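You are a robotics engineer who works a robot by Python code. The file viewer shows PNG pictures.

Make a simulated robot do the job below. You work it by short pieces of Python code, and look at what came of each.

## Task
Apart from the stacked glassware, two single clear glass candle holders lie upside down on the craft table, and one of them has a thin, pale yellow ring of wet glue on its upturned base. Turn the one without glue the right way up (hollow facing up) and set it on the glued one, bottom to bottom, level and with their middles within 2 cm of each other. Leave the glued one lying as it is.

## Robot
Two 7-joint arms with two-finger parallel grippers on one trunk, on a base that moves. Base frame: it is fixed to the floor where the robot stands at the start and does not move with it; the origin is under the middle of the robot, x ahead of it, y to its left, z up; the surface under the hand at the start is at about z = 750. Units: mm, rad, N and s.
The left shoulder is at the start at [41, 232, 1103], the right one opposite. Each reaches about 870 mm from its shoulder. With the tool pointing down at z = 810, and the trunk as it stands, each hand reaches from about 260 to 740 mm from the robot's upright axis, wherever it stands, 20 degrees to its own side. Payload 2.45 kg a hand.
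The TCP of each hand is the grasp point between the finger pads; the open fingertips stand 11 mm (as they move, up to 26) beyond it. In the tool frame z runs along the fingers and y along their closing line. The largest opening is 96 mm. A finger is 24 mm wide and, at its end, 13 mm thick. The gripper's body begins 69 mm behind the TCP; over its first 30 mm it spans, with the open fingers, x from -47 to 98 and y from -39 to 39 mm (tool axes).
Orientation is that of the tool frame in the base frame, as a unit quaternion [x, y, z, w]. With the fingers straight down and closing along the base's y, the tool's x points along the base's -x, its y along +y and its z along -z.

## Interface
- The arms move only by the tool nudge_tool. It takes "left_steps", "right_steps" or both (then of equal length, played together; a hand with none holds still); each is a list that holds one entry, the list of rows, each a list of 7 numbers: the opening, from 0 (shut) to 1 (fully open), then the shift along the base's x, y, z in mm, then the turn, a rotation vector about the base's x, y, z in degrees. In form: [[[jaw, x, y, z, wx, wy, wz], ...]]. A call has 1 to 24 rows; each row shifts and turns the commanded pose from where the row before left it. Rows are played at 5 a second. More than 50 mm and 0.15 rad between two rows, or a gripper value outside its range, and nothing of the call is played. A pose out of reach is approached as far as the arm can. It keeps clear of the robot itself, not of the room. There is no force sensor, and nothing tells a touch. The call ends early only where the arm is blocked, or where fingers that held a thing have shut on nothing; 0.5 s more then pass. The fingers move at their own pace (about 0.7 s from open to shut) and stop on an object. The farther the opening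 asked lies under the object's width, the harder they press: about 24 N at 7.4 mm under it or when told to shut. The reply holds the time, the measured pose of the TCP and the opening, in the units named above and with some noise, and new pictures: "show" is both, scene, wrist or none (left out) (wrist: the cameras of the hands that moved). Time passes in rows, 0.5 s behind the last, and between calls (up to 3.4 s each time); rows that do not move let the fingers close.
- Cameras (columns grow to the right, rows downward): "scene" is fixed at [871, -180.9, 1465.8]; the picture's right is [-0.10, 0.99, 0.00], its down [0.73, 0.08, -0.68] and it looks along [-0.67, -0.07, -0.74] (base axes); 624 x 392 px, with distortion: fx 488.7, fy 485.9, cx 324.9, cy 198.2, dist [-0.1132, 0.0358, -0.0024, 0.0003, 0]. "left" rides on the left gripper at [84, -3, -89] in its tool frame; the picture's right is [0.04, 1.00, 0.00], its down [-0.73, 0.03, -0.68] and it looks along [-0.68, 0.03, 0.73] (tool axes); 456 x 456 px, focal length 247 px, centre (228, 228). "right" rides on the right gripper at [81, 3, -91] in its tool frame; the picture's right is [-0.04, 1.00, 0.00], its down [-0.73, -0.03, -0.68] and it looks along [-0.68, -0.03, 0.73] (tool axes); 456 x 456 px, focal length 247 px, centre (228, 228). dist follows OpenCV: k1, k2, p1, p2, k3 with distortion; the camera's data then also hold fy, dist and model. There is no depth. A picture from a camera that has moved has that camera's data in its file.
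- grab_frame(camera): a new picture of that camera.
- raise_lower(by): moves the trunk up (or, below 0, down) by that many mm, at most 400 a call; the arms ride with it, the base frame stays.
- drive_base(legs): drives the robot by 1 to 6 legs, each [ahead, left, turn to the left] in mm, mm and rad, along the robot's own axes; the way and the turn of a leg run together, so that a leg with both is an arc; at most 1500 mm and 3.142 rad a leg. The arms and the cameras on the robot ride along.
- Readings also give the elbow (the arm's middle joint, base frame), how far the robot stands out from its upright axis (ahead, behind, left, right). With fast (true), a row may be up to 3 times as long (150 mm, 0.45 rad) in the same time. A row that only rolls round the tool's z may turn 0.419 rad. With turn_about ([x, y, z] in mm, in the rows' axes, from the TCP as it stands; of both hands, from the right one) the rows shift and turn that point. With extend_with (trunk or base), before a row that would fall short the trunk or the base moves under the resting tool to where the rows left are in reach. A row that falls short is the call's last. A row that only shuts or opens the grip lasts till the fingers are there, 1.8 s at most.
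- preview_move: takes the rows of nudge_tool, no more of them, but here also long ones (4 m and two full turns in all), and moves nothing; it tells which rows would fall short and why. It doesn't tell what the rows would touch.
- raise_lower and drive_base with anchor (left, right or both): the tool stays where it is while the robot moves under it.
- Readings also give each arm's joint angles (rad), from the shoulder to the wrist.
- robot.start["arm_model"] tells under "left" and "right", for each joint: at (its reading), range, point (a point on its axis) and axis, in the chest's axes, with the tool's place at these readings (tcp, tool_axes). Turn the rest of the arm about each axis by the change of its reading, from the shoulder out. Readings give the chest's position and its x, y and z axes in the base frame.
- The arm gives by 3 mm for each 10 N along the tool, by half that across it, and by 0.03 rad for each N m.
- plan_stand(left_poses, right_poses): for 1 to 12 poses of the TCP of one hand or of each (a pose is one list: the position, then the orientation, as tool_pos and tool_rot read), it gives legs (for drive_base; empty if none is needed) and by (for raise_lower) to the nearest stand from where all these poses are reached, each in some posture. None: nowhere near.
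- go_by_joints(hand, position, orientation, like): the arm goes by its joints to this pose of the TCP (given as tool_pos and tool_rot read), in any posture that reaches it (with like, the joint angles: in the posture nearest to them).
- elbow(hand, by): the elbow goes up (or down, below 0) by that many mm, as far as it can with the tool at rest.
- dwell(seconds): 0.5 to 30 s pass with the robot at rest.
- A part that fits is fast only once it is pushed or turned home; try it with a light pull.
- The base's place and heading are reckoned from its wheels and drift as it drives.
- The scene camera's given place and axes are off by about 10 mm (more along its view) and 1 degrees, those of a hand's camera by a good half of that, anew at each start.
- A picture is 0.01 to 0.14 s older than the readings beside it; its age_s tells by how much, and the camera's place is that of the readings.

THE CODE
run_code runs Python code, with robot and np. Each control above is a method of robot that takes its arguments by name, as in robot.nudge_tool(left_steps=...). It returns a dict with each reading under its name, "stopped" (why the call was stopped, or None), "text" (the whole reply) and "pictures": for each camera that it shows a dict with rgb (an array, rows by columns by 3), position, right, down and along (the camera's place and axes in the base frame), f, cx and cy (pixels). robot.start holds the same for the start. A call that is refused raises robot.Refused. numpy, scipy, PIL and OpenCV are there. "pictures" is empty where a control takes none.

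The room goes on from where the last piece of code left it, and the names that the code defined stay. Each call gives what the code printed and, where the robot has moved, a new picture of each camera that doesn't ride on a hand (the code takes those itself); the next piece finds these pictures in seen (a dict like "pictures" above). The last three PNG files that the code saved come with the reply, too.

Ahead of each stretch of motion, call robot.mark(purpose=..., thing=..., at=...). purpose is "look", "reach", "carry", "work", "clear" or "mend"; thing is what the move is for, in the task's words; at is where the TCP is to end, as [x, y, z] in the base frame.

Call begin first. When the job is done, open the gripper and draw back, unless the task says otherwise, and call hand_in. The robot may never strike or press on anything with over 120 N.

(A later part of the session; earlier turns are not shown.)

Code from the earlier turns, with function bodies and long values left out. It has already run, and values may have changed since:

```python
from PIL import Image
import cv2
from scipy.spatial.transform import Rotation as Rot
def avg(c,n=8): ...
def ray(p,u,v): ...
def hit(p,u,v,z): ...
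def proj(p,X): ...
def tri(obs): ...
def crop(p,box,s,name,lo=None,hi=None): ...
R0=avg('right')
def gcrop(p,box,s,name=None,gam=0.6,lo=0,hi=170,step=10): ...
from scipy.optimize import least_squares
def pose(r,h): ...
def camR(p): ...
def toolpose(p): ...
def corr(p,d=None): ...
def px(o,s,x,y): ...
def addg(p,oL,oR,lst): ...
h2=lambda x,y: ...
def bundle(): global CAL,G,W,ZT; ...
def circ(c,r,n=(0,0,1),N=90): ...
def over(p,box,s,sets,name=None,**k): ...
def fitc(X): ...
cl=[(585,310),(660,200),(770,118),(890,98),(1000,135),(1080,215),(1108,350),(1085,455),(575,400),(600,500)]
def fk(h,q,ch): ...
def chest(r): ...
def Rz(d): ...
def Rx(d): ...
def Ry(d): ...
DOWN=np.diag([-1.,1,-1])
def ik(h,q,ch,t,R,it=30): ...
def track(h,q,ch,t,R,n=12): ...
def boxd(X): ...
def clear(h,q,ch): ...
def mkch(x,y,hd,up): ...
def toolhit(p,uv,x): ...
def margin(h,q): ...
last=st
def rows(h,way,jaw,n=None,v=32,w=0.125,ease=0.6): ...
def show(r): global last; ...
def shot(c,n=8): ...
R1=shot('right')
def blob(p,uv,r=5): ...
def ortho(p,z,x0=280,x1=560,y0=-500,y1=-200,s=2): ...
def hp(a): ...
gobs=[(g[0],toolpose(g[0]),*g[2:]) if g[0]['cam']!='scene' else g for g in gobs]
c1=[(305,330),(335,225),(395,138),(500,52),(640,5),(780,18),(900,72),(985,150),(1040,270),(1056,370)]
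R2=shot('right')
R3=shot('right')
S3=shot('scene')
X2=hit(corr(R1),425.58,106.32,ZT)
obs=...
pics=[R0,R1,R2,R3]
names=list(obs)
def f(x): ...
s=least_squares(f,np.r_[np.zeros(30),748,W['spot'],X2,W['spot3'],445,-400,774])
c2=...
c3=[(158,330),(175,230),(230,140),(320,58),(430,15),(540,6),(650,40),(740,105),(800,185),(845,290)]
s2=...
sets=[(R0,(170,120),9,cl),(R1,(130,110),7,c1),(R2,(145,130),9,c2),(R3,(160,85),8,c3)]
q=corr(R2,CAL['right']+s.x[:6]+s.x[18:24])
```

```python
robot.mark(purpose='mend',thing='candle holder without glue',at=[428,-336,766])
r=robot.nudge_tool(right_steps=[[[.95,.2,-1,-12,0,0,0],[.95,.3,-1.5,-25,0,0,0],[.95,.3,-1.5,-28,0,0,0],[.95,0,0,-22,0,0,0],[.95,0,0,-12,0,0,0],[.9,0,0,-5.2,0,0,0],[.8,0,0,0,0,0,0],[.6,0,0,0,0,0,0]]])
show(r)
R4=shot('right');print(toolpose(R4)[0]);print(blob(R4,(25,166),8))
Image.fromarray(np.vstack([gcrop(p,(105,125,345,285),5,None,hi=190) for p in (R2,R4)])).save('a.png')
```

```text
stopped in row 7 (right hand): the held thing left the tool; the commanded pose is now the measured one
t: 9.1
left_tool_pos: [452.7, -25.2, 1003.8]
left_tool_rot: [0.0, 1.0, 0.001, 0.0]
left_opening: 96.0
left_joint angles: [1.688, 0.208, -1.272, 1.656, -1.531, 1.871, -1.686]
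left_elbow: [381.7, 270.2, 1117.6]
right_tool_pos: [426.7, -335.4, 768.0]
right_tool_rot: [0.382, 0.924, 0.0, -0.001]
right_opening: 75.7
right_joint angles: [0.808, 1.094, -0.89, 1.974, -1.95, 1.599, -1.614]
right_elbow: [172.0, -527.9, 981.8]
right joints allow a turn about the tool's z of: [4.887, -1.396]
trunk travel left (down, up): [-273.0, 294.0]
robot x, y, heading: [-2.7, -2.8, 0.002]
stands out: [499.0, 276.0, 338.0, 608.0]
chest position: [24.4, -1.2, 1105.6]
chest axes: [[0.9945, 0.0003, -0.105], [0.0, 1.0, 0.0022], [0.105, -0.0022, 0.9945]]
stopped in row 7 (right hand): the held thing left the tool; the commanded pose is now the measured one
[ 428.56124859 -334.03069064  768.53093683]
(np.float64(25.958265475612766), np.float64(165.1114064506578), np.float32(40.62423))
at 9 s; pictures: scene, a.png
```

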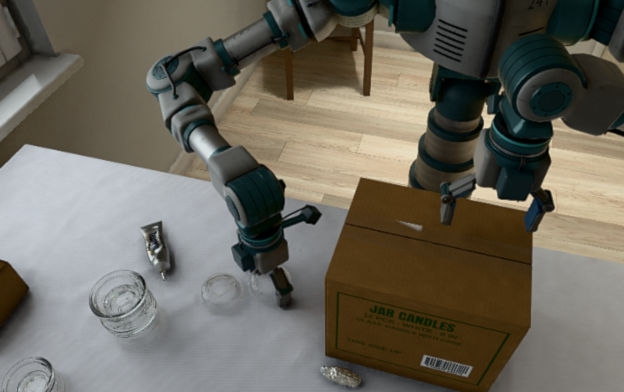

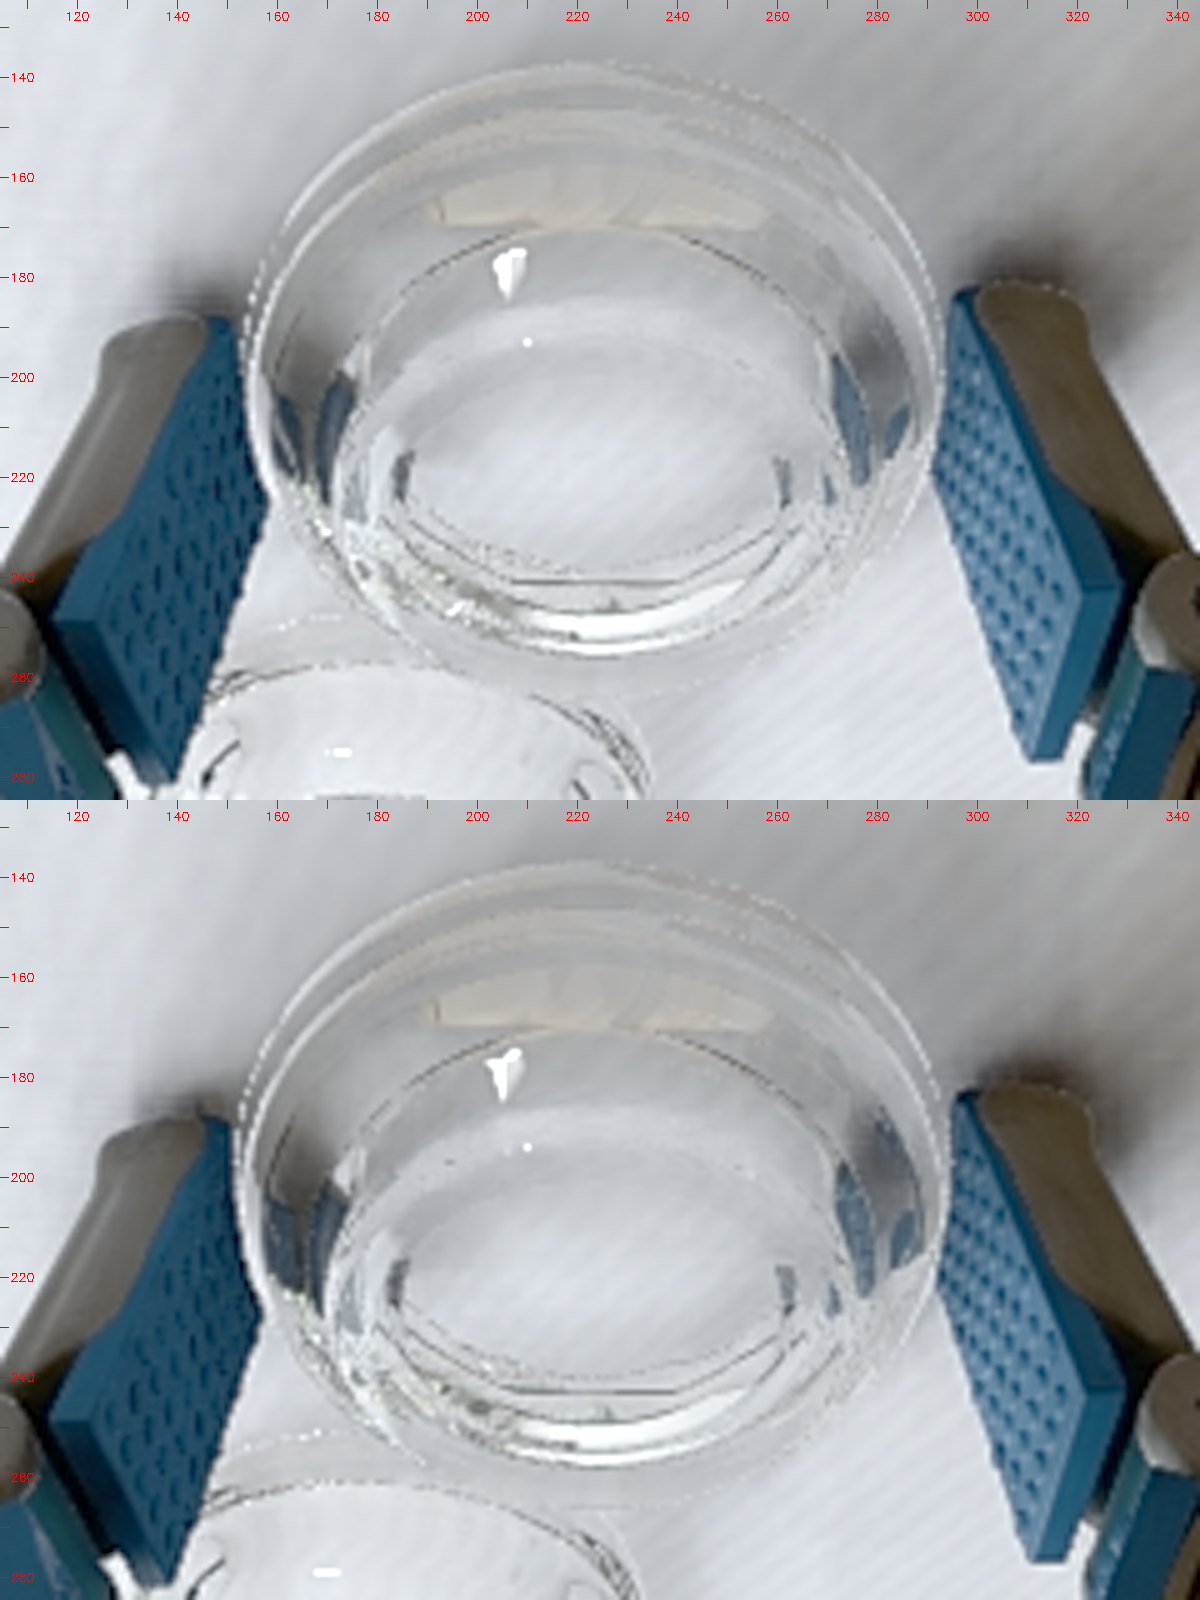

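```python
r=robot.nudge_tool(right_steps=[[[.8,0,0,-2.2,0,0,0],[.8,0,0,0,0,0,0],[.6,0,0,0,0,0,0]]])
show(r)
R5=shot('right');print(toolpose(R5)[0]);print(blob(R5,(25,166),8))
Image.fromarray(np.vstack([gcrop(p,(105,125,345,285),5,None,hi=190) for p in (R4,R5)])).save('a.png')
```

```text
None
t: 10.2
left_tool_pos: [452.2, -24.8, 1004.0]
left_tool_rot: [0.0, 1.0, 0.001, 0.0]
left_opening: 96.0
left_joint angles: [1.686, 0.208, -1.272, 1.655, -1.532, 1.871, -1.688]
left_elbow: [381.7, 270.2, 1117.6]
right_tool_pos: [426.9, -335.5, 768.1]
right_tool_rot: [0.382, 0.924, 0.0, -0.001]
right_opening: 75.7
right_joint angles: [0.808, 1.094, -0.89, 1.969, -1.948, 1.597, -1.62]
right_elbow: [171.0, -526.2, 982.4]
right joints allow a turn about the tool's z of: [4.887, -1.396]
trunk travel left (down, up): [-273.0, 294.0]
robot x, y, heading: [-2.6, -2.8, 0.002]
stands out: [499.0, 276.0, 338.0, 607.0]
chest position: [24.4, -1.8, 1104.4]
chest axes: [[0.9946, 0.0001, -0.1039], [0.0, 1.0, 0.0014], [0.1039, -0.0014, 0.9946]]
[ 428.74040974 -334.0757248   768.61802425]
(np.float64(25.717973408153092), np.float64(164.47644066999223), np.float32(38.62362))
at 10 s; pictures: scene, a.png
```

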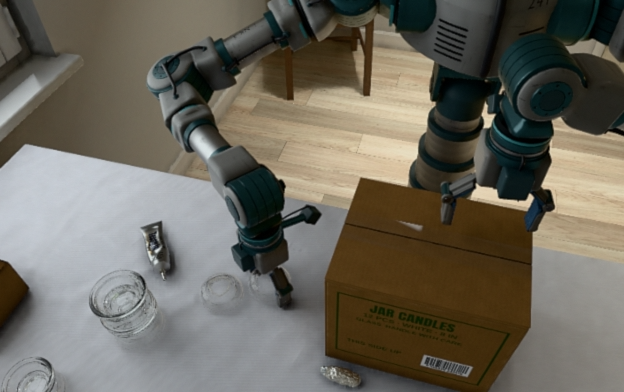

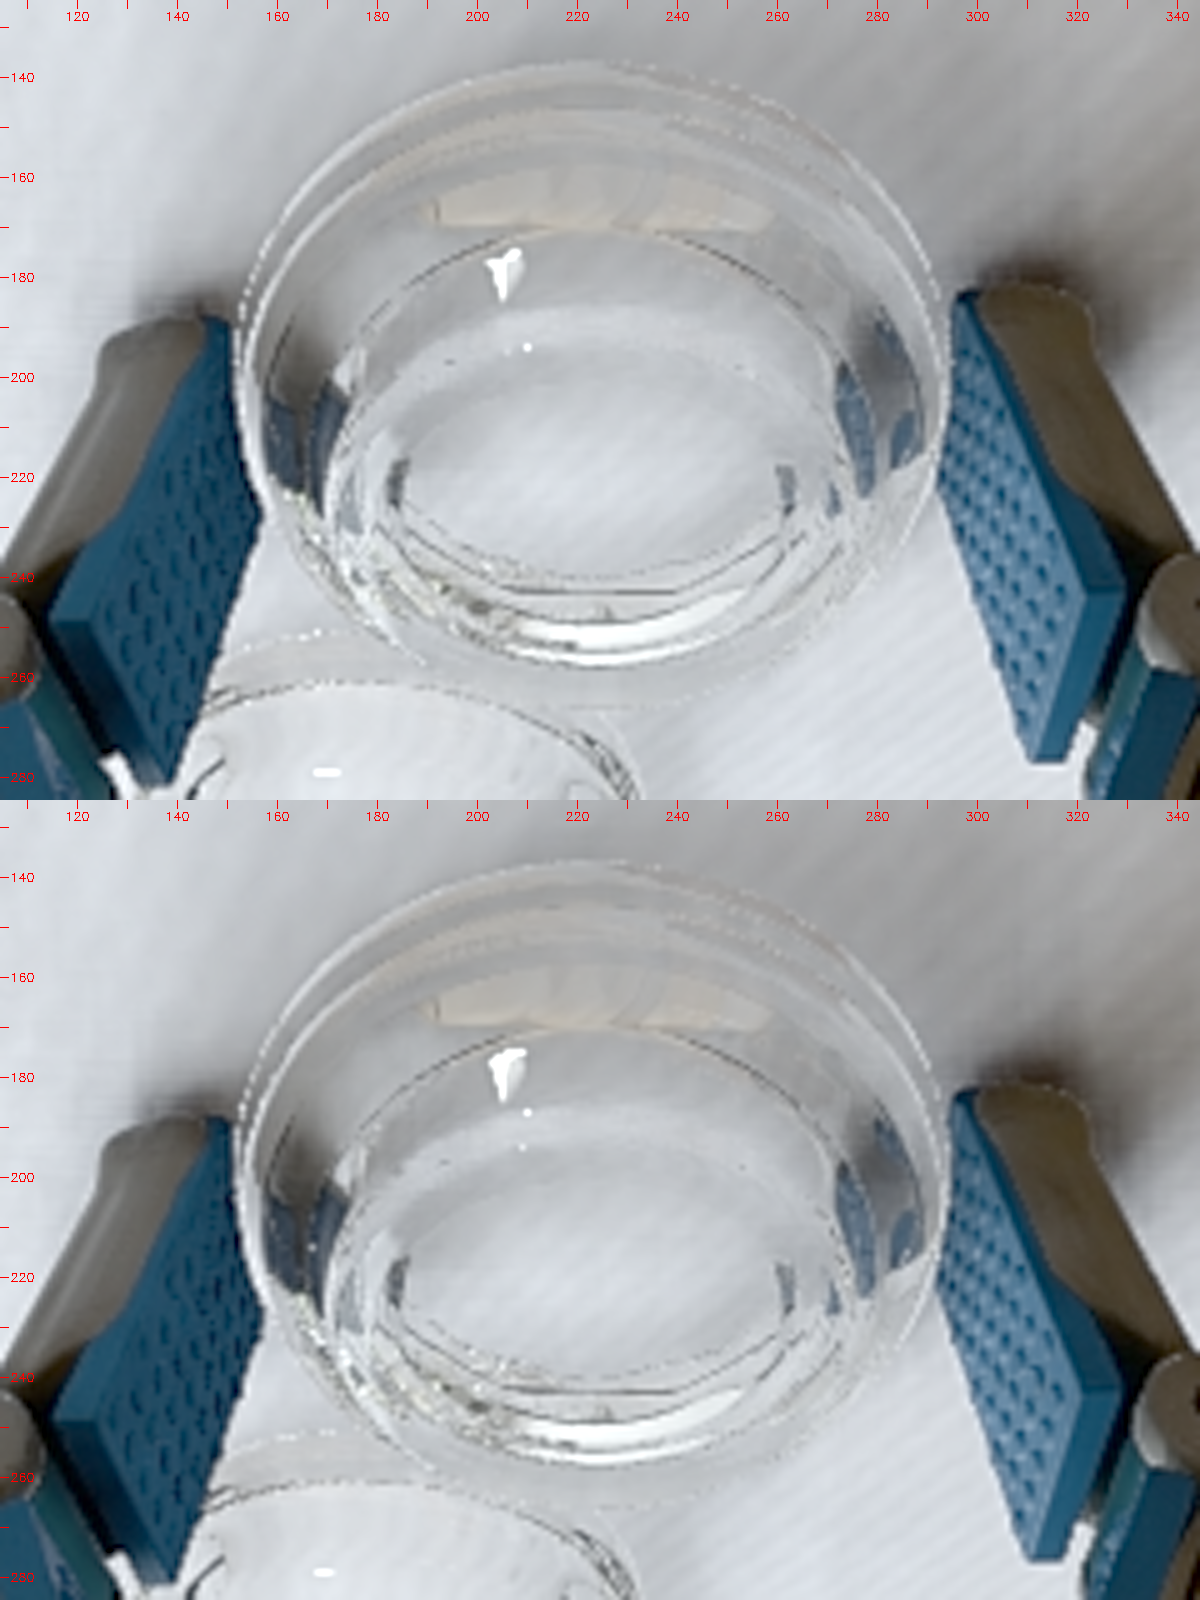

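```python
robot.mark(purpose='carry',thing='candle holder without glue',at=[440,-150,1130])
show(robot.nudge_tool(right_steps=[[[.6,0,0,3,0,0,0],[.6,0,0,4,0,0,0],[.6,0,.5,6,0,0,0],[.6,0,.5,7,0,0,0],[.6,0,.5,5,0,0,0]]]))
R6=shot('right')
Image.fromarray(np.vstack([gcrop(p,(105,105,345,285),4,None,hi=190) for p in (R5,R6)])).save('a.png')
```

```text
None
t: 12.3
left_tool_pos: [452.8, -25.1, 1003.9]
left_tool_rot: [0.0, 1.0, 0.001, 0.0]
left_opening: 96.0
left_joint angles: [1.688, 0.209, -1.271, 1.658, -1.531, 1.871, -1.686]
left_elbow: [381.7, 270.2, 1117.6]
right_tool_pos: [427.9, -333.6, 790.7]
right_tool_rot: [0.382, 0.924, 0.0, -0.002]
right_opening: 75.7
right_joint angles: [0.843, 1.103, -0.871, 2.002, -1.911, 1.648, -1.599]
right_elbow: [173.3, -529.0, 990.0]
right joints allow a turn about the tool's z of: [4.712, -1.396]
trunk travel left (down, up): [-273.0, 294.0]
robot x, y, heading: [-2.6, -2.8, 0.002]
stands out: [499.0, 276.0, 338.0, 610.0]
chest position: [26.4, -2.4, 1105.8]
chest axes: [[0.9945, 0.0003, -0.1051], [0.0, 1.0, 0.0024], [0.1051, -0.0024, 0.9945]]
at 12 s; pictures: scene, a.png
```

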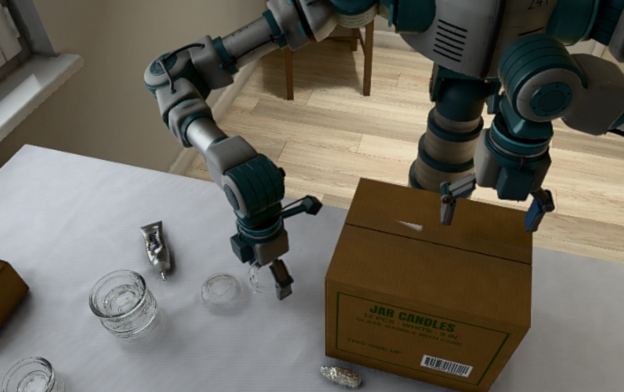

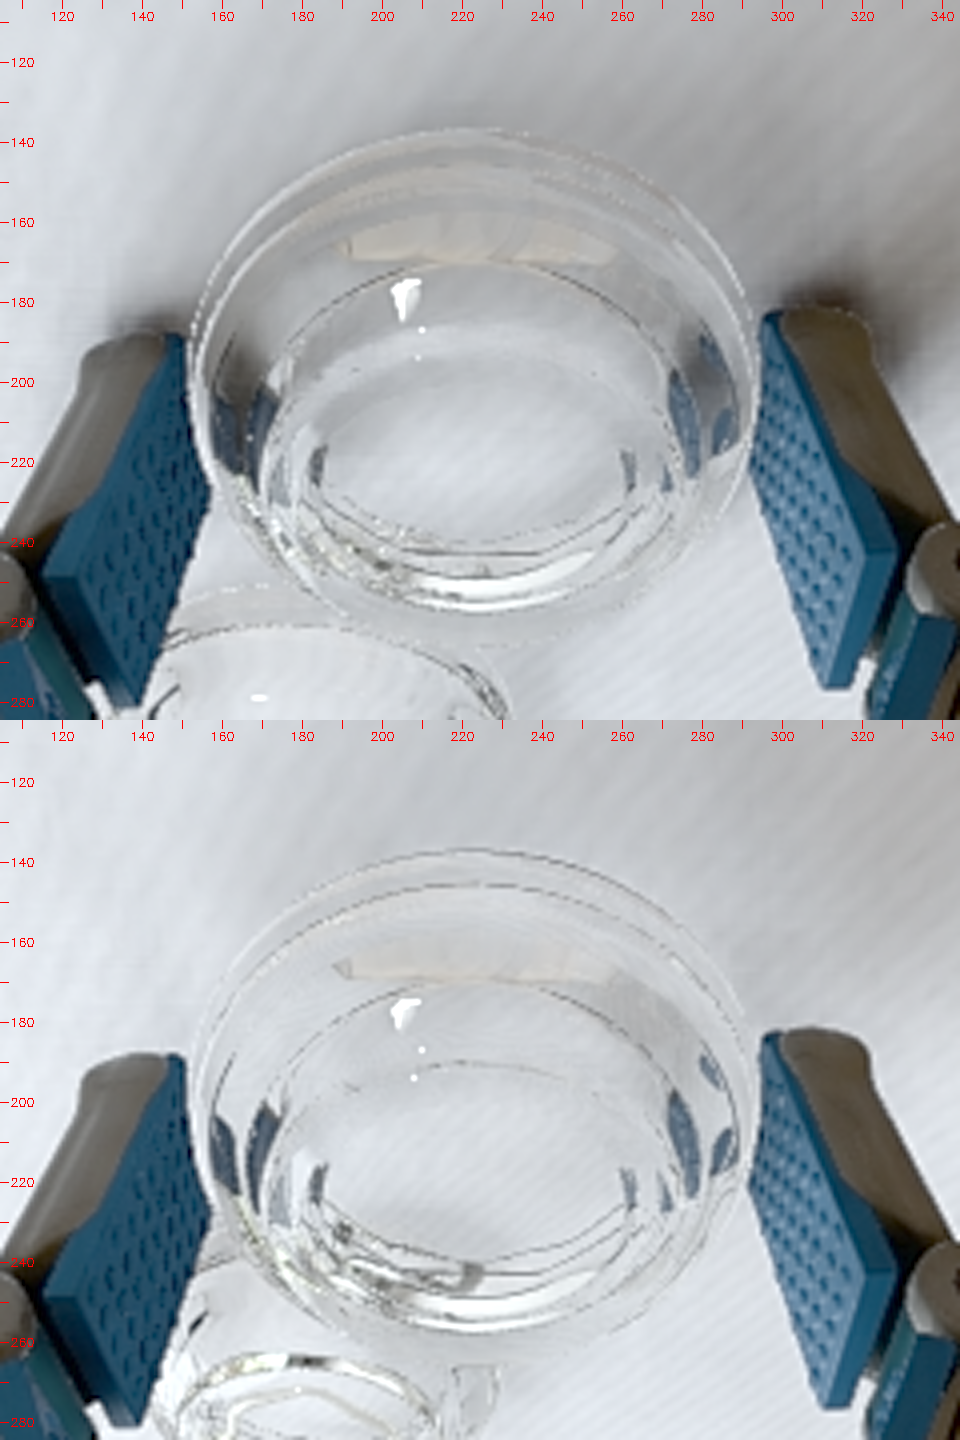

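```python
def shift(p,q,box):
    f=lambda z:(lambda g:g-cv2.GaussianBlur(g,(0,0),4))(z['rgb'].mean(2).astype(np.float32))
    a=cv2.resize(f(p)[box[1]:box[3],box[0]:box[2]],None,fx=10,fy=10,interpolation=cv2.INTER_CUBIC)
    b=cv2.resize(f(q)[box[1]-6:box[3]+6,box[0]-6:box[2]+6],None,fx=10,fy=10,interpolation=cv2.INTER_CUBIC)
    m=cv2.minMaxLoc(cv2.matchTemplate(b,a,cv2.TM_CCOEFF_NORMED));return (np.array(m[3])/10-6).round(1),round(m[1],2)
BX=[(178,212,190,230),(256,212,268,230),(232,238,256,256),(164,200,176,228),(140,184,152,196)]
print([shift(R5,R6,b) for b in BX])
ch=chest(last)
def longrow(h,way,j):
    t0,Q0=pose(last,h);o=[]
    for t,Q in way:
        o.append([j,*(np.array(t)-t0),*Rot.from_matrix(Q@Q0.T).as_rotvec(degrees=True)]);t0,Q0=np.array(t),Q
    return [np.array(o).tolist()]
for H in ([430,-200,1075],[430,-260,1060],[430,-150,1080]):
  for az in (0,15):
    for ps in (0,-20,-45):
        RR=Rz(az)@Rx(90)@Rz(ps)@DOWN;RL=Rz(az)@Rx(-90)@Rz(90-ps)@DOWN
        q1,e1=track('right',last['right_joint angles'],ch,H,RR);q2,e2=track('left',last['left_joint angles'],ch,np.array(H)-20*RL[:,2],RL)
        print(H,az,ps,round(RR[:,1]@RL[:,1],3))
        print('   R',q1.round(2),round(e1,3),margin('right',q1),fk('right',q1,ch)[2][3].round())
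        print('   L',q2.round(2),round(e2,3),margin('left',q2),fk('left',q2,ch)[2][3].round(),clear('left',q2,ch))
```

```text
[(array([ 0. , -0.1]), 0.95), (array([ 0.1, -0.1]), 0.91), (array([0., 0.]), 0.94), (array([ 0.1, -0.1]), 0.58), (array([0., 6.]), 0.54)]
[430, -200, 1075] 0 0 -0.0
   R [ 0.62  1.04 -0.3   1.93 -0.57  1.11 -2.7 ] 0.0 0.31 [ 156. -524.  962.]
   L [ 1.06  0.23 -0.95  1.87 -1.6   0.6  -0.42] 0.001 0.63 [330. 288. 924.] [250, 79]
[430, -200, 1075] 0 -20 -0.0
   R [ 0.61  1.04 -0.29  1.93 -0.57  1.12 -2.34] 0.0 0.58 [ 157. -523.  961.]
   L [ 1.12  0.27 -1.03  1.87 -1.55  0.52 -0.07] 0.0 0.64 [338. 301. 942.] [259, 84]
[430, -200, 1075] 0 -45 -0.0
   R [ 0.62  1.04 -0.3   1.93 -0.57  1.11 -1.91] 0.0 0.58 [ 156. -523.  962.]
   L [ 1.24  0.33 -1.16  1.87 -1.43  0.39  0.34] 0.001 0.64 [350. 318. 976.] [274, 93]
[430, -200, 1075] 15 0 -0.0
   R [ 0.78  0.88 -0.37  1.74 -0.56  1.44 -2.68] 0.0 0.33 [ 207. -490.  947.]
   L [ 0.94  0.18 -0.91  2.05 -2.32  0.68  0.14] 0.001 0.46 [308. 270. 890.] [240, 84]
[430, -200, 1075] 15 -20 -0.0
   R [ 0.78  0.89 -0.38  1.74 -0.56  1.44 -2.33] 0.0 0.57 [ 206. -491.  948.]
   L [ 0.98  0.21 -0.95  2.06 -2.33  0.65  0.55] 0.001 0.46 [315. 279. 900.] [246, 85]
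[430, -200, 1075] 15 -45 -0.0
   R [ 0.79  0.9  -0.39  1.74 -0.55  1.43 -1.9 ] 0.0 0.58 [ 206. -493.  951.]
   L [ 1.07  0.27 -1.05  2.05 -2.39  0.56  1.13] 0.001 0.46 [329. 297. 927.] [258, 90]
[430, -260, 1060] 0 0 -0.0
   R [ 0.57  1.19 -0.33  1.81 -0.38  1.23 -2.9 ] 0.0 0.1 [ 129. -547.  997.]
   L [ 1.05  0.08 -1.    1.74 -1.69  0.57 -0.43] 0.001 0.48 [332. 234. 919.] [198, 43]
[430, -260, 1060] 0 -20 -0.0
   R [ 0.55  1.18 -0.31  1.81 -0.4   1.23 -2.53] 0.0 0.47 [ 129. -545.  992.]
   L [ 1.11  0.11 -1.07  1.74 -1.64  0.5  -0.07] 0.0 0.52 [341. 245. 935.] [206, 49]
[430, -260, 1060] 0 -45 -0.0
   R [ 0.55  1.17 -0.3   1.81 -0.4   1.23 -2.09] 0.0 0.7 [ 129. -545.  991.]
   L [ 1.23  0.17 -1.2   1.74 -1.54  0.36  0.37] 0.001 0.57 [357. 263. 969.] [218, 61]
[430, -260, 1060] 15 0 -0.0
   R [ 0.75  0.99 -0.38  1.62 -0.46  1.57 -2.79] 0.0 0.21 [ 184. -513.  965.]
   L [ 0.91  0.01 -0.96  1.91 -2.42  0.67  0.11] 0.001 0.41 [302. 212. 880.] [192, 63]
[430, -260, 1060] 15 -20 -0.0
   R [ 0.75  0.99 -0.38  1.62 -0.46  1.57 -2.45] 0.0 0.44 [ 184. -513.  966.]
   L [ 0.94  0.03 -0.98  1.91 -2.43  0.65  0.5 ] 0.001 0.43 [308. 218. 886.] [194, 63]
[430, -260, 1060] 15 -45 -0.0
   R [ 0.76  1.   -0.4   1.62 -0.45  1.56 -2.02] 0.0 0.45 [ 184. -515.  969.]
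   L [ 1.    0.07 -1.05  1.91 -2.46  0.59  1.04] 0.001 0.4 [321. 231. 902.] [199, 63]
[430, -150, 1080] 0 0 -0.0
   R [ 0.67  0.91 -0.32  2.   -0.74  1.04 -2.54] 0.0 0.46 [ 183. -497.  937.]
   L [ 1.04  0.36 -0.9   1.96 -1.48  0.62 -0.46] 0.001 0.55 [319. 332. 926.] [295, 108]
[430, -150, 1080] 0 -20 -0.0
   R [ 0.67  0.91 -0.32  2.   -0.74  1.04 -2.19] 0.0 0.51 [ 183. -497.  937.]
   L [ 1.1   0.4  -0.98  1.96 -1.42  0.55 -0.13] 0.0 0.55 [325. 345. 944.] [304, 111]
[430, -150, 1080] 0 -45 -0.0
   R [ 0.67  0.92 -0.33  2.   -0.73  1.04 -1.77] 0.0 0.51 [ 183. -499.  939.]
   L [ 1.21  0.46 -1.11  1.96 -1.3   0.43  0.25] 0.001 0.55 [334. 361. 975.] [315, 114]
[430, -150, 1080] 15 0 -0.0
   R [ 0.81  0.78 -0.39  1.8  -0.67  1.35 -2.59] 0.0 0.41 [ 227. -465.  931.]
   L [ 0.95  0.33 -0.88  2.15 -2.2   0.66  0.14] 0.001 0.37 [303. 322. 899.] [290, 110]
[430, -150, 1080] 15 -20 -0.0
   R [ 0.81  0.78 -0.39  1.8  -0.66  1.35 -2.24] 0.0 0.66 [ 227. -466.  932.]
   L [ 1.    0.37 -0.93  2.15 -2.23  0.6   0.55] 0.001 0.37 [310. 333. 914.] [299, 112]
[430, -150, 1080] 15 -45 -0.0
   R [ 0.81  0.79 -0.41  1.8  -0.65  1.34 -1.82] 0.0 0.66 [ 226. -468.  935.]
   L [ 1.12  0.44 -1.07  2.15 -2.31  0.49  1.17] 0.0 0.37 [324. 355. 950.] [312, 114]
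at 12 s; pictures: none, as the robot has not moved
```

```python
robot.mark(purpose='carry',thing='candle holder without glue',at=[428,-334,961])
show(robot.raise_lower(by=170))
R7=shot('right');print([shift(R5,R7,b) for b in BX[:3]])
gcrop(R7,(105,105,345,285),4,'a.png',hi=190)
ch=chest(last)
for H in ([420,-170,1150],[420,-220,1150],[400,-150,1130]):
    for ps in (-15,):
        RR=Rx(90)@Rz(ps)@DOWN;RL=Rx(-90)@Rz(90-ps)@DOWN
        q1,e1=track('right',last['right_joint angles'],ch,H,RR);q2,e2=track('left',last['left_joint angles'],ch,np.array(H)-20*RL[:,2],RL)
        print(H,ps,round(RR[:,1]@RL[:,1],3))
        print('   R',q1.round(2),round(e1,3),margin('right',q1),fk('right',q1,ch)[2][3].round())
        print('   L',q2.round(2),round(e2,3),margin('left',q2),fk('left',q2,ch)[2][3].round(),clear('left',q2,ch))
        print(robot.preview_move(right_steps=longrow('right',[(H,RR)],.6),left_steps=longrow('left',[(np.array(H)+[0,80,0],RL)],1))['text'])
```

```text
None
t: 14.9
left_tool_pos: [452.1, -24.4, 1171.7]
left_tool_rot: [0.0, 1.0, 0.001, -0.002]
left_opening: 96.0
left_joint angles: [1.637, 0.209, -1.333, 1.585, -1.51, 1.819, -1.751]
left_elbow: [361.5, 274.9, 1303.3]
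right_tool_pos: [427.7, -332.6, 961.4]
right_tool_rot: [0.382, 0.924, 0.003, 0.002]
right_opening: 75.7
right_joint angles: [0.826, 1.079, -0.942, 1.936, -1.904, 1.623, -1.62]
right_elbow: [167.3, -524.9, 1160.0]
trunk travel left (down, up): [-443.0, 124.0]
robot x, y, heading: [-2.7, -2.8, 0.002]
stands out: [500.0, 276.0, 338.0, 605.0]
chest position: [7.0, -3.3, 1273.9]
chest axes: [[0.9999, 0.0, -0.0124], [0.0, 1.0, 0.0024], [0.0124, -0.0024, 0.9999]]
[(array([ 0.1, -0.2]), 0.87), (array([ 0.1, -0.2]), 0.88), (array([-0.2,  0. ]), 0.8)]
[420, -170, 1150] -15 -0.0
   R [ 0.43  0.95 -0.43  1.87 -0.64  1.08 -2.63] 0.0 0.37 [ 134. -505. 1095.]
   L [ 0.85  0.36 -1.04  1.83 -1.29  0.51 -0.59] 0.0 0.69 [ 278.  329. 1065.] [321, 174]
every row is in reach
[420, -220, 1150] -15 -0.0
   R [ 0.41  1.06 -0.42  1.8  -0.51  1.17 -2.73] 0.0 0.27 [ 119. -526. 1121.]
   L [ 0.88  0.23 -1.09  1.74 -1.38  0.48 -0.53] 0.001 0.64 [ 291.  285. 1066.] [278, 161]
every row is in reach
[400, -150, 1130] -15 -0.0
   R [ 0.37  0.95 -0.45  1.94 -0.66  1.01 -2.66] 0.0 0.34 [ 121. -505. 1088.]
   L [ 0.78  0.43 -1.04  1.9  -1.28  0.5  -0.63] 0.0 0.61 [ 258.  351. 1053.] [345, 162]
every row is in reach
at 15 s; pictures: scene, a.png
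```

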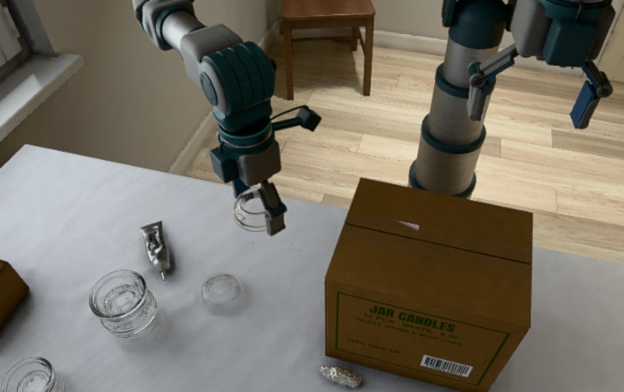

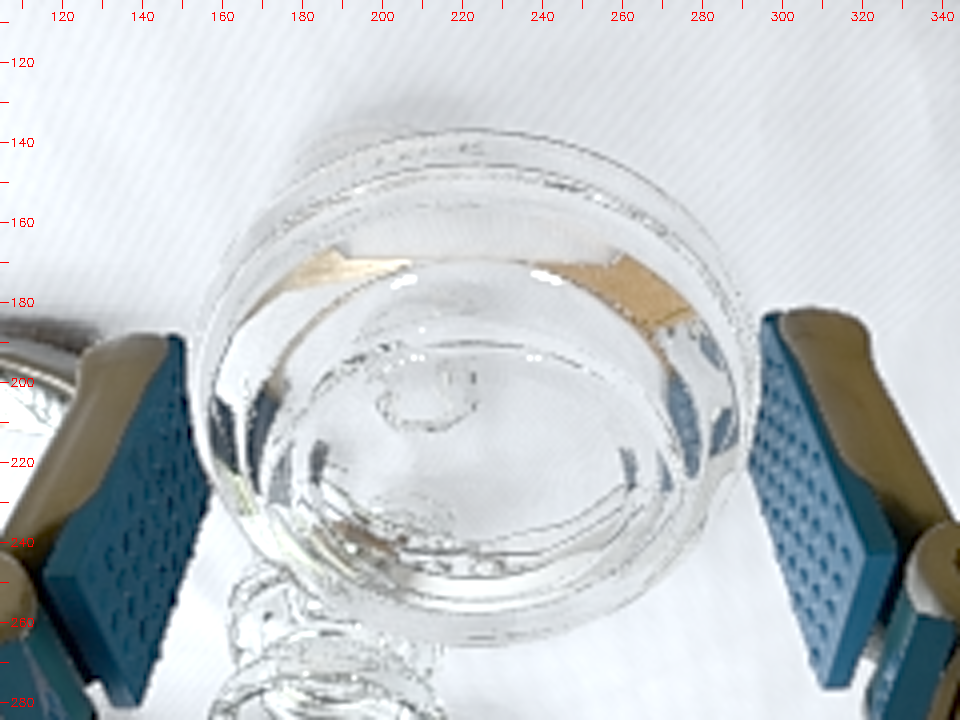

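```python
GP=np.array([[x,y,z] for x,y,z in [(a,b,20) for a in(-12,12) for b in(-62,62)]+[(a,b,-32) for a in(-13,13) for b in(-73,73)]+[(a,b,c) for a in(-50,100) for b in(-40,40) for c in(-69,-120)]+[(38,0,20),(-38,0,20)]+[(a,b,-205) for a in(-55,55) for b in(-55,55)]],float)
def sim(h,rw):
    t,R=pose(last,h);o=[]
    for w in rw[0]:
        t=t+w[1:4];R=Rot.from_rotvec(w[4:],degrees=True).as_matrix()@R;o.append((t,R))
    return o
H=np.array([420,-150,1100.]);ps=-20
RR=Rx(90)@Rz(ps)@DOWN;RL=Rx(-90)@Rz(90-ps)@DOWN
t0,Q0=pose(last,'right');Qm=Rot.from_rotvec(.5*Rot.from_matrix(RR@Q0.T).as_rotvec()).as_matrix()@Q0
rr=rows('right',[([424,-270,1062],Qm),(H,RR)],.6,n=19,ease=.8)
rl=rows('left',[(H+[0,78,0]+2*RR[:,0],RL)],1,n=19,ease=.8)
a,b=sim('right',rr),sim('left',rl)
cr=min(boxd(t+GP@R.T).min() for t,R in a);cl_=min(boxd(t+GP@R.T).min() for t,R in b)
gap=min((tl+GP@Rl.T)[:,1].min()-(t+GP@R.T)[:,1].max() for (t,R),(tl,Rl) in zip(a,b))
pv=robot.preview_move(right_steps=rr,left_steps=rl)['text'];print(cr,cl_,gap,pv)
if cr>35 and cl_>35 and gap>25 and pv=='every row is in reach':
    robot.mark(purpose='carry',thing='candle holder without glue',at=H.tolist())
    show(robot.nudge_tool(right_steps=rr,left_steps=rl))
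    R8=shot('right');L8=shot('left');print([shift(R5,R8,b) for b in BX[:3]])
    t,R=pose(last,'right')
    sets=[circ(t+R@[2,0,z],r_,R[:,2]) for z,r_ in((17,38.3),(-6,25))]+[np.array([t+R@[a_,b_,18.4] for a_ in(-12,12) for b_ in(-38.3,38.3)])]
    over(L8,(60,40,400,380),4,sets,'l.png',lo=0,hi=200)
    over(R8,(60,40,400,380),4,sets,'r.png',lo=0,hi=200)
```

```text
55.80558933503153 70.02138917094726 37.99740747056332 every row is in reach
Traceback (most recent call last):
  File "code24", line 19, in <module>
    show(robot.nudge_tool(right_steps=rr,left_steps=rl))
         ~~~~~~~~~~~~~~~~^^^^^^^^^^^^^^^^^^^^^^^^^^^^^^
Refused: row 7 steps farther than a row can; nothing moved
at 15 s; pictures: scene
```

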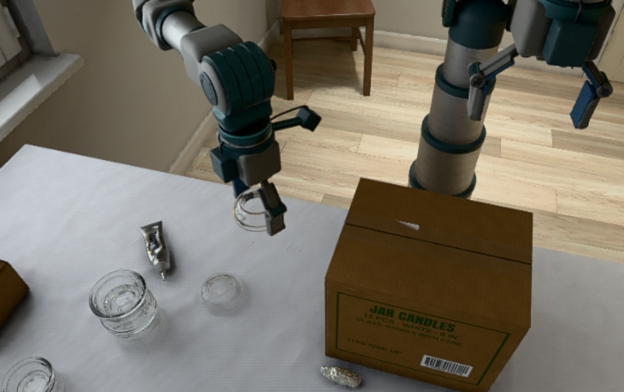

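```python
rr=rows('right',[([424,-270,1062],Qm),(H,RR)],.6,n=20,ease=.8)
rl=rows('left',[(H+[0,78,0]+2*RR[:,0],RL)],1,n=20,ease=.5)
print(np.radians(np.linalg.norm(np.array(rl[0])[:,4:],axis=1)).max())
robot.mark(purpose='carry',thing='candle holder without glue',at=H.tolist())
show(robot.nudge_tool(right_steps=rr,left_steps=rl))
R8=shot('right');L8=shot('left');print([shift(R5,R8,b) for b in BX[:3]])
t,R=pose(last,'right')
sets=[circ(t+R@[2,0,z],r_,R[:,2]) for z,r_ in((17,38.3),(-6,25))]+[np.array([t+R@[a_,b_,18.4] for a_ in(-12,12) for b_ in(-38.3,38.3)])]
over(L8,(60,40,400,380),4,sets,'l.png',lo=0,hi=200)
over(R8,(60,40,400,380),4,sets,'r.png',lo=0,hi=200)
```

```text
0.1437579700625447
None
t: 20.1
left_tool_pos: [417.0, -70.9, 1103.7]
left_tool_rot: [0.58, -0.406, 0.403, 0.58]
left_opening: 96.0
left_joint angles: [0.738, 0.574, -1.018, 1.883, -0.979, 0.564, -0.838]
left_elbow: [234.1, 396.4, 1061.4]
right_tool_pos: [419.8, -150.7, 1101.8]
right_tool_rot: [0.124, 0.699, 0.693, -0.124]
right_opening: 75.7
right_joint angles: [0.389, 0.894, -0.485, 1.845, -0.7, 1.059, -2.615]
right_elbow: [130.9, -491.4, 1076.4]
left joints allow a turn about the tool's z of: [2.269, -5.585]
right joints allow a turn about the tool's z of: [6.283, -0.698]
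trunk travel left (down, up): [-443.0, 124.0]
robot x, y, heading: [-2.6, -2.8, 0.002]
stands out: [485.0, 276.0, 472.0, 574.0]
chest position: [6.5, -1.0, 1275.1]
chest axes: [[0.9999, 0.0, -0.0114], [0.0, 1.0, 0.0012], [0.0114, -0.0012, 0.9999]]
[(array([ 2.9, -6. ]), 0.43), (array([ 0.1, -0.1]), 0.86), (array([-0.2,  0. ]), 0.82)]
at 20 s; pictures: scene, l.png, r.png
```

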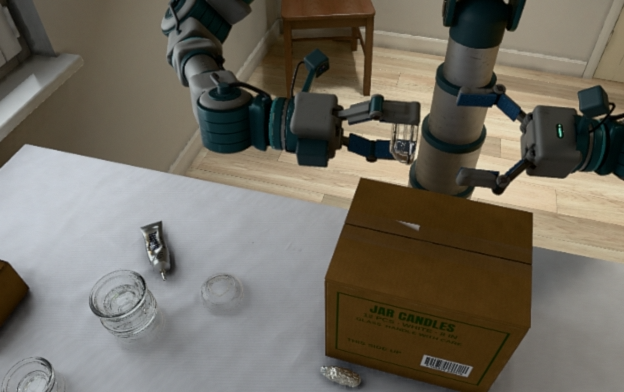

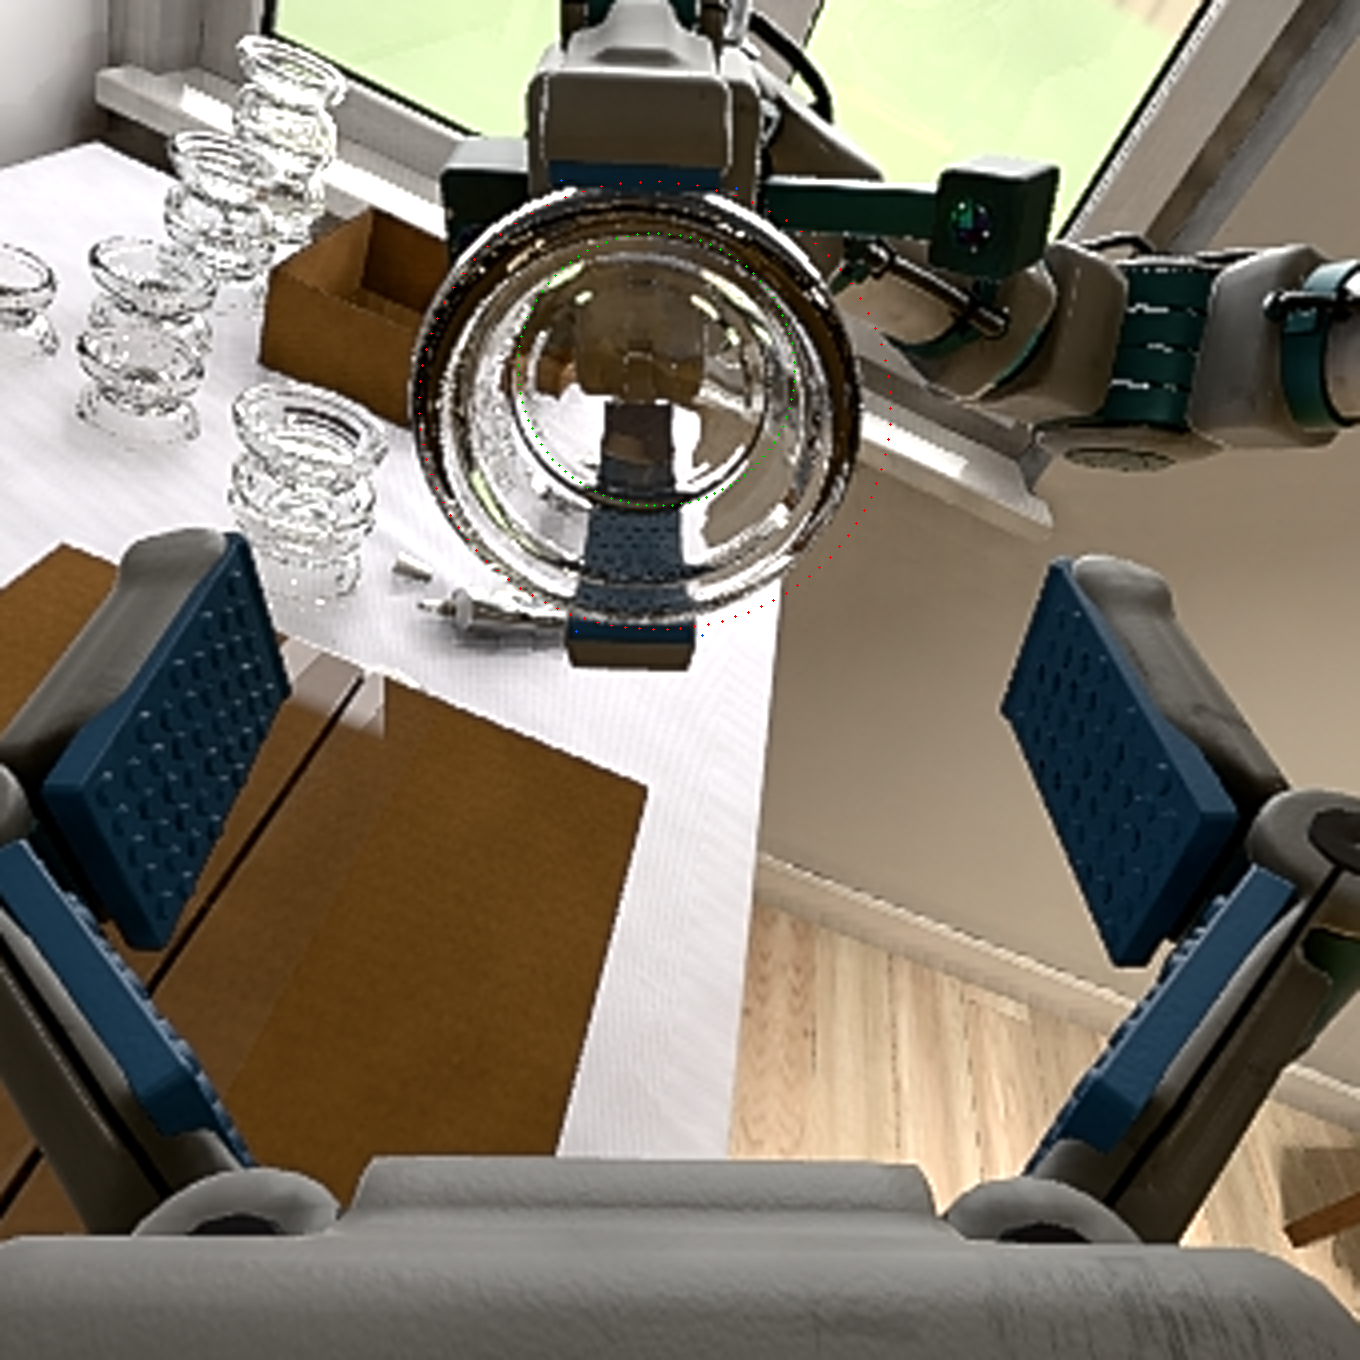

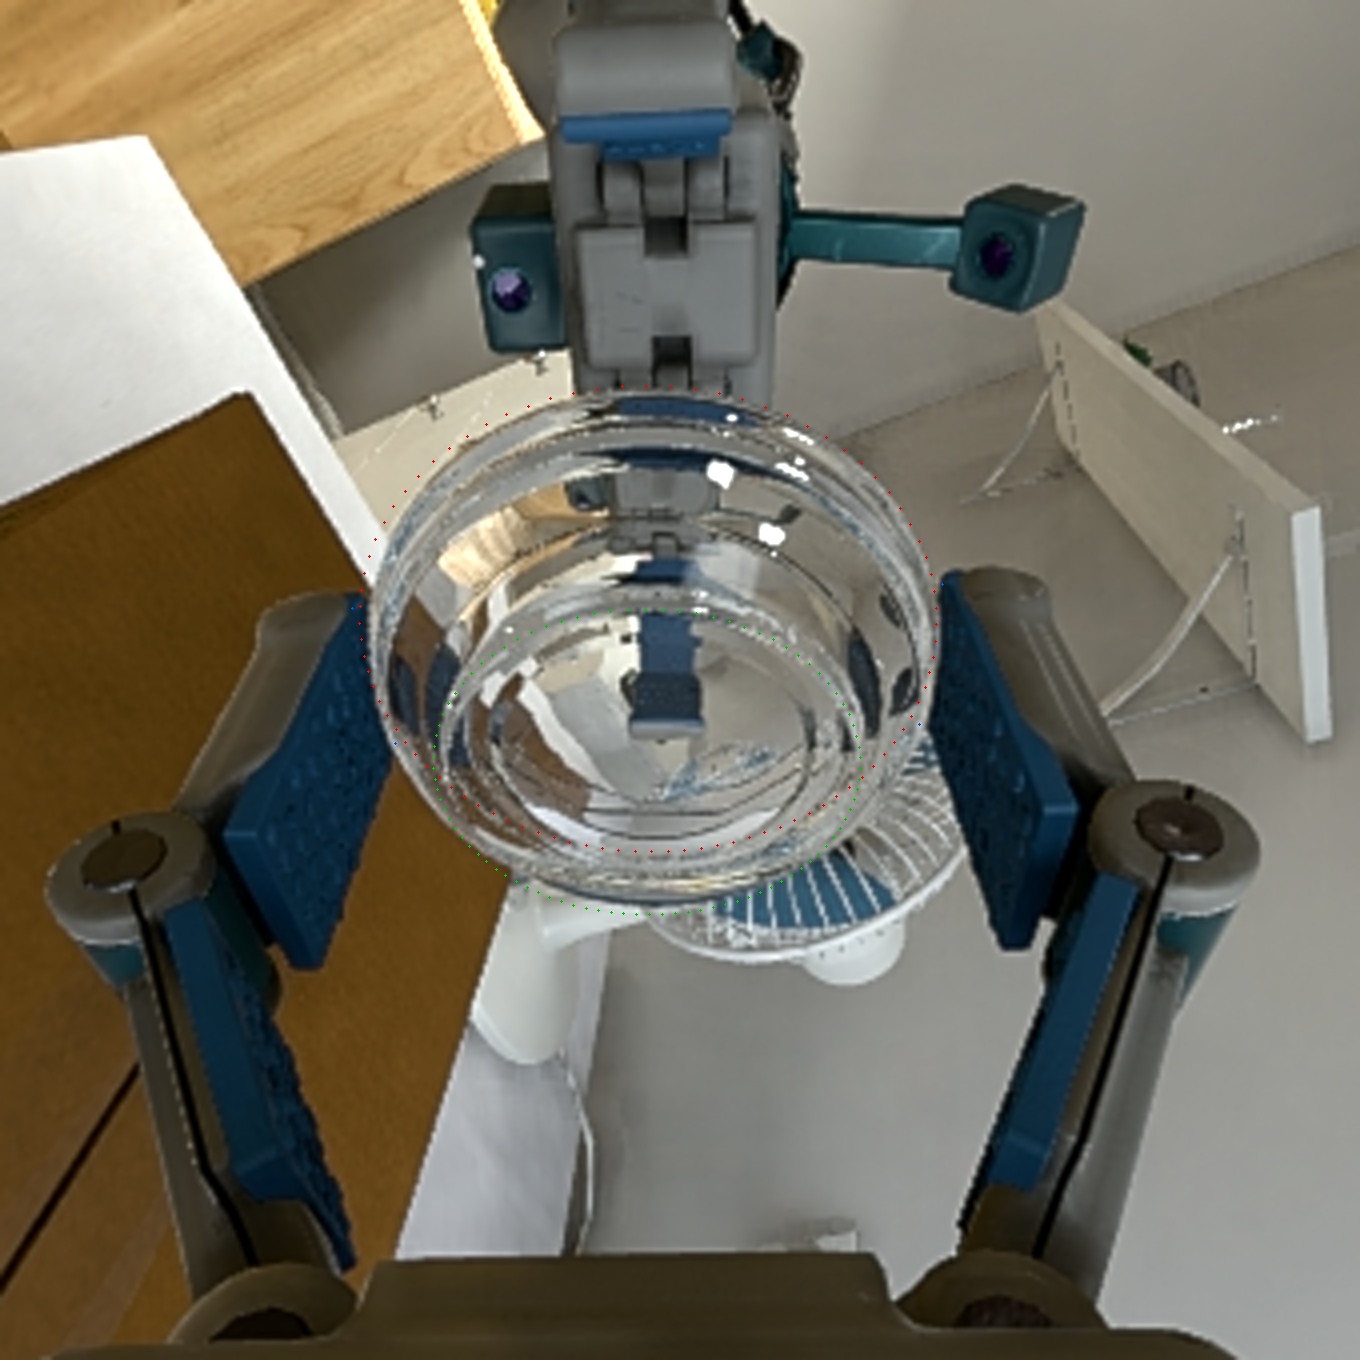

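```python
def toolhitz(p,uv,z):
    t,R=toolpose(p);q=corr(p);o=R.T@(q['position']-t);d=R.T@ray(q,*uv);return o+d*(z-o[2])/d[2]
l8=[(412,400),(430,305),(490,228),(560,190),(720,192),(790,240),(845,320),(862,410),(845,500),(790,575),(700,618),(630,625),(560,615),(480,565),(428,485)]
for z in (60,62,64,66,68):print(z,fitc([toolhitz(L8,px((60,40),4,*q),z) for q in l8]),[toolhitz(L8,px((60,40),4,*q),z)[:2].round(1) for q in [(551,165),(722,168),(566,640),(695,644)]])
r8=[(370,630),(385,545),(450,455),(560,400),(660,388),(760,402),(860,460),(920,540),(938,620)]
for z in (15,17):print(z,fitc([toolhitz(R8,px((60,40),4,*q),z) for q in r8]))
for z in (67,69,71):print([toolhitz(R8,px((60,40),4,*q),z).round(1) for q in [(560,138),(731,131)]])
tl,Rl=pose(last,'left');t,R=pose(last,'right');print(Rl.T@(t+R@[1,0,17]-tl),Rl.T@R)
tl,Rl=toolpose(L8);t,R=toolpose(R8);print(tl,t,Rl.T@(t+R@[1,0,17]-tl),Rl.T@R)
S8=shot('scene');gcrop(S8,(340,70,540,210),6,'s.png',hi=200)
```

```text
60 (array([ 1.8, -3. , 36.9]), array([-0.9, -0.2,  0.2,  0.5,  0.9,  0.2, -0.4, -0.9, -0.3,  0.3, -0. ,  0. ,  0.9,  0.3, -0.7])) [array([ 40.5, -15.3]), array([41. ,  7.7]), array([-39. , -16.1]), array([-39.1,   8.5])]
62 (array([ 0.9, -3.1, 37.4]), array([-1. , -0.2,  0.2,  0.5,  0.9,  0.2, -0.4, -0.9, -0.3,  0.4, -0. ,  0. ,  0.9,  0.3, -0.7])) [array([ 40. , -15.5]), array([40.6,  7.8]), array([-40.5, -16.3]), array([-40.6,   8.6])]
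64 (array([-0.1, -3.1, 37.9]), array([-1. , -0.2,  0.2,  0.5,  0.9,  0.2, -0.4, -0.9, -0.3,  0.4, -0. ,  0. ,  0.9,  0.3, -0.7])) [array([ 39.6, -15.7]), array([40.1,  8. ]), array([-42. , -16.5]), array([-42.1,   8.7])]
66 (array([-1. , -3.1, 38.4]), array([-1. , -0.2,  0.2,  0.5,  0.9,  0.2, -0.4, -0.9, -0.4,  0.4, -0. ,  0. ,  0.9,  0.3, -0.7])) [array([ 39.1, -15.9]), array([39.7,  8.1]), array([-43.5, -16.7]), array([-43.6,   8.8])]
68 (array([-2. , -3.2, 38.9]), array([-1. , -0.2,  0.2,  0.5,  1. ,  0.2, -0.4, -0.9, -0.4,  0.4, -0. ,  0. ,  0.9,  0.4, -0.7])) [array([ 38.7, -16.1]), array([39.2,  8.2]), array([-45.1, -16.9]), array([-45.1,   9. ])]
15 (array([ 2.5,  0.1, 37.3]), array([ 0.1, -0.2,  0. , -0.1, -0.1,  0.3,  0. , -0.1, -0. ]))
17 (array([ 1., -0., 38.]), array([ 0.1, -0.2,  0. , -0.1, -0.1,  0.3,  0. , -0.1, -0. ]))
[array([ 53.2, -10.8,  67. ]), array([53.1, 12.7, 67. ])]
[array([ 52.9, -11. ,  69. ]), array([52.7, 12.7, 69. ])]
[array([ 52.5, -11.2,  71. ]), array([52.3, 12.8, 71. ])]
[-0.73914898 -2.46180123 62.79628639] [[-0.0002052   0.99992995 -0.0118347 ]
 [ 0.99999954  0.0002163   0.00093653]
 [ 0.00093902 -0.01183451 -0.99992953]]
[ 417.91620707  -71.48200866 1102.23040302] [ 419.39809592 -149.49091854 1102.6459741 ] [ 1.05740209 -0.43922026 61.00361301] [[-0.00020909  0.99996976 -0.00777353]
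 [ 0.9999981   0.00022416  0.00193815]
 [ 0.00193984 -0.00777311 -0.99996791]]
at 20 s; pictures: s.png
```

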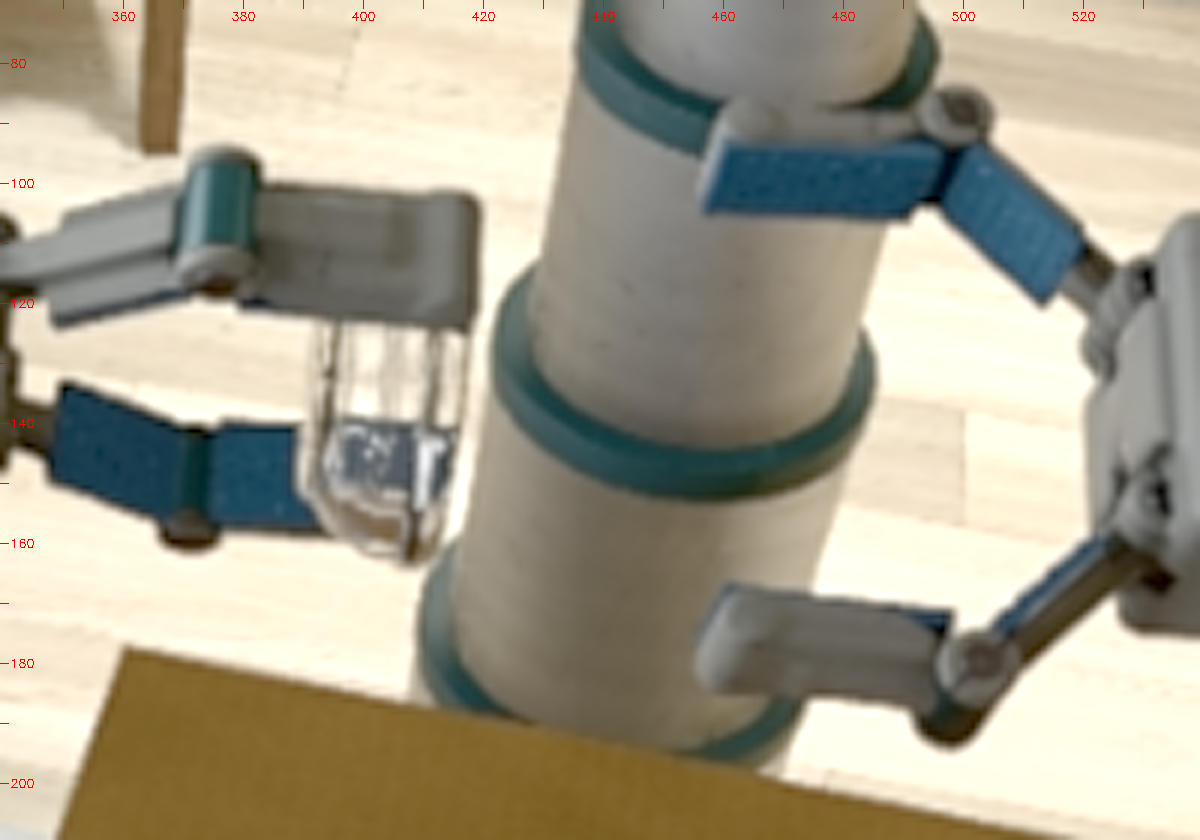

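```python
tl,Rl=pose(last,'left')
robot.mark(purpose='reach',thing='candle holder without glue',at=(tl+Rl@[0,-3,63]).round().tolist())
st_=[(1,[0,-1,10]),(1,[0,-1.5,18]),(1,[0,-.5,18]),(.96,[0,0,12]),(.9,[0,0,5]),(.6,[0,0,0])]
show(robot.nudge_tool(left_steps=[[[j,*(Rl@d).round(2).tolist(),0,0,0] for j,d in st_]]))
R9=shot('right');L9=shot('left');S9=shot('scene');print([shift(R8,R9,b) for b in BX[:3]])
Image.fromarray(np.hstack([gcrop(p,(90,70,360,340),3,None,hi=200) for p in (L9,R9)])).save('a.png')
gcrop(S9,(320,70,520,210),6,'s.png',hi=200)
```

```text
None
t: 22.1
left_tool_pos: [419.8, -134.2, 1102.5]
left_tool_rot: [0.581, -0.405, 0.403, 0.58]
left_opening: 75.2
left_joint angles: [0.812, 0.429, -1.117, 1.801, -1.07, 0.473, -0.768]
left_elbow: [263.2, 351.1, 1059.4]
right_tool_pos: [420.0, -150.7, 1101.7]
right_tool_rot: [0.124, 0.699, 0.693, -0.124]
right_opening: 75.7
right_joint angles: [0.389, 0.894, -0.485, 1.847, -0.702, 1.058, -2.615]
right_elbow: [130.9, -491.4, 1076.4]
left joints allow a turn about the tool's z of: [2.269, -5.585]
trunk travel left (down, up): [-443.0, 124.0]
robot x, y, heading: [-2.6, -2.8, 0.002]
stands out: [477.0, 276.0, 421.0, 575.0]
chest position: [5.8, -2.5, 1275.7]
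chest axes: [[0.9999, 0.0, -0.0115], [0.0, 1.0, 0.0016], [0.0115, -0.0016, 0.9999]]
[(array([0. , 0.2]), 0.98), (array([-0.1,  0. ]), 0.95), (array([ 0.2, -0.1]), 0.73)]
at 22 s; pictures: scene, a.png, s.png
```

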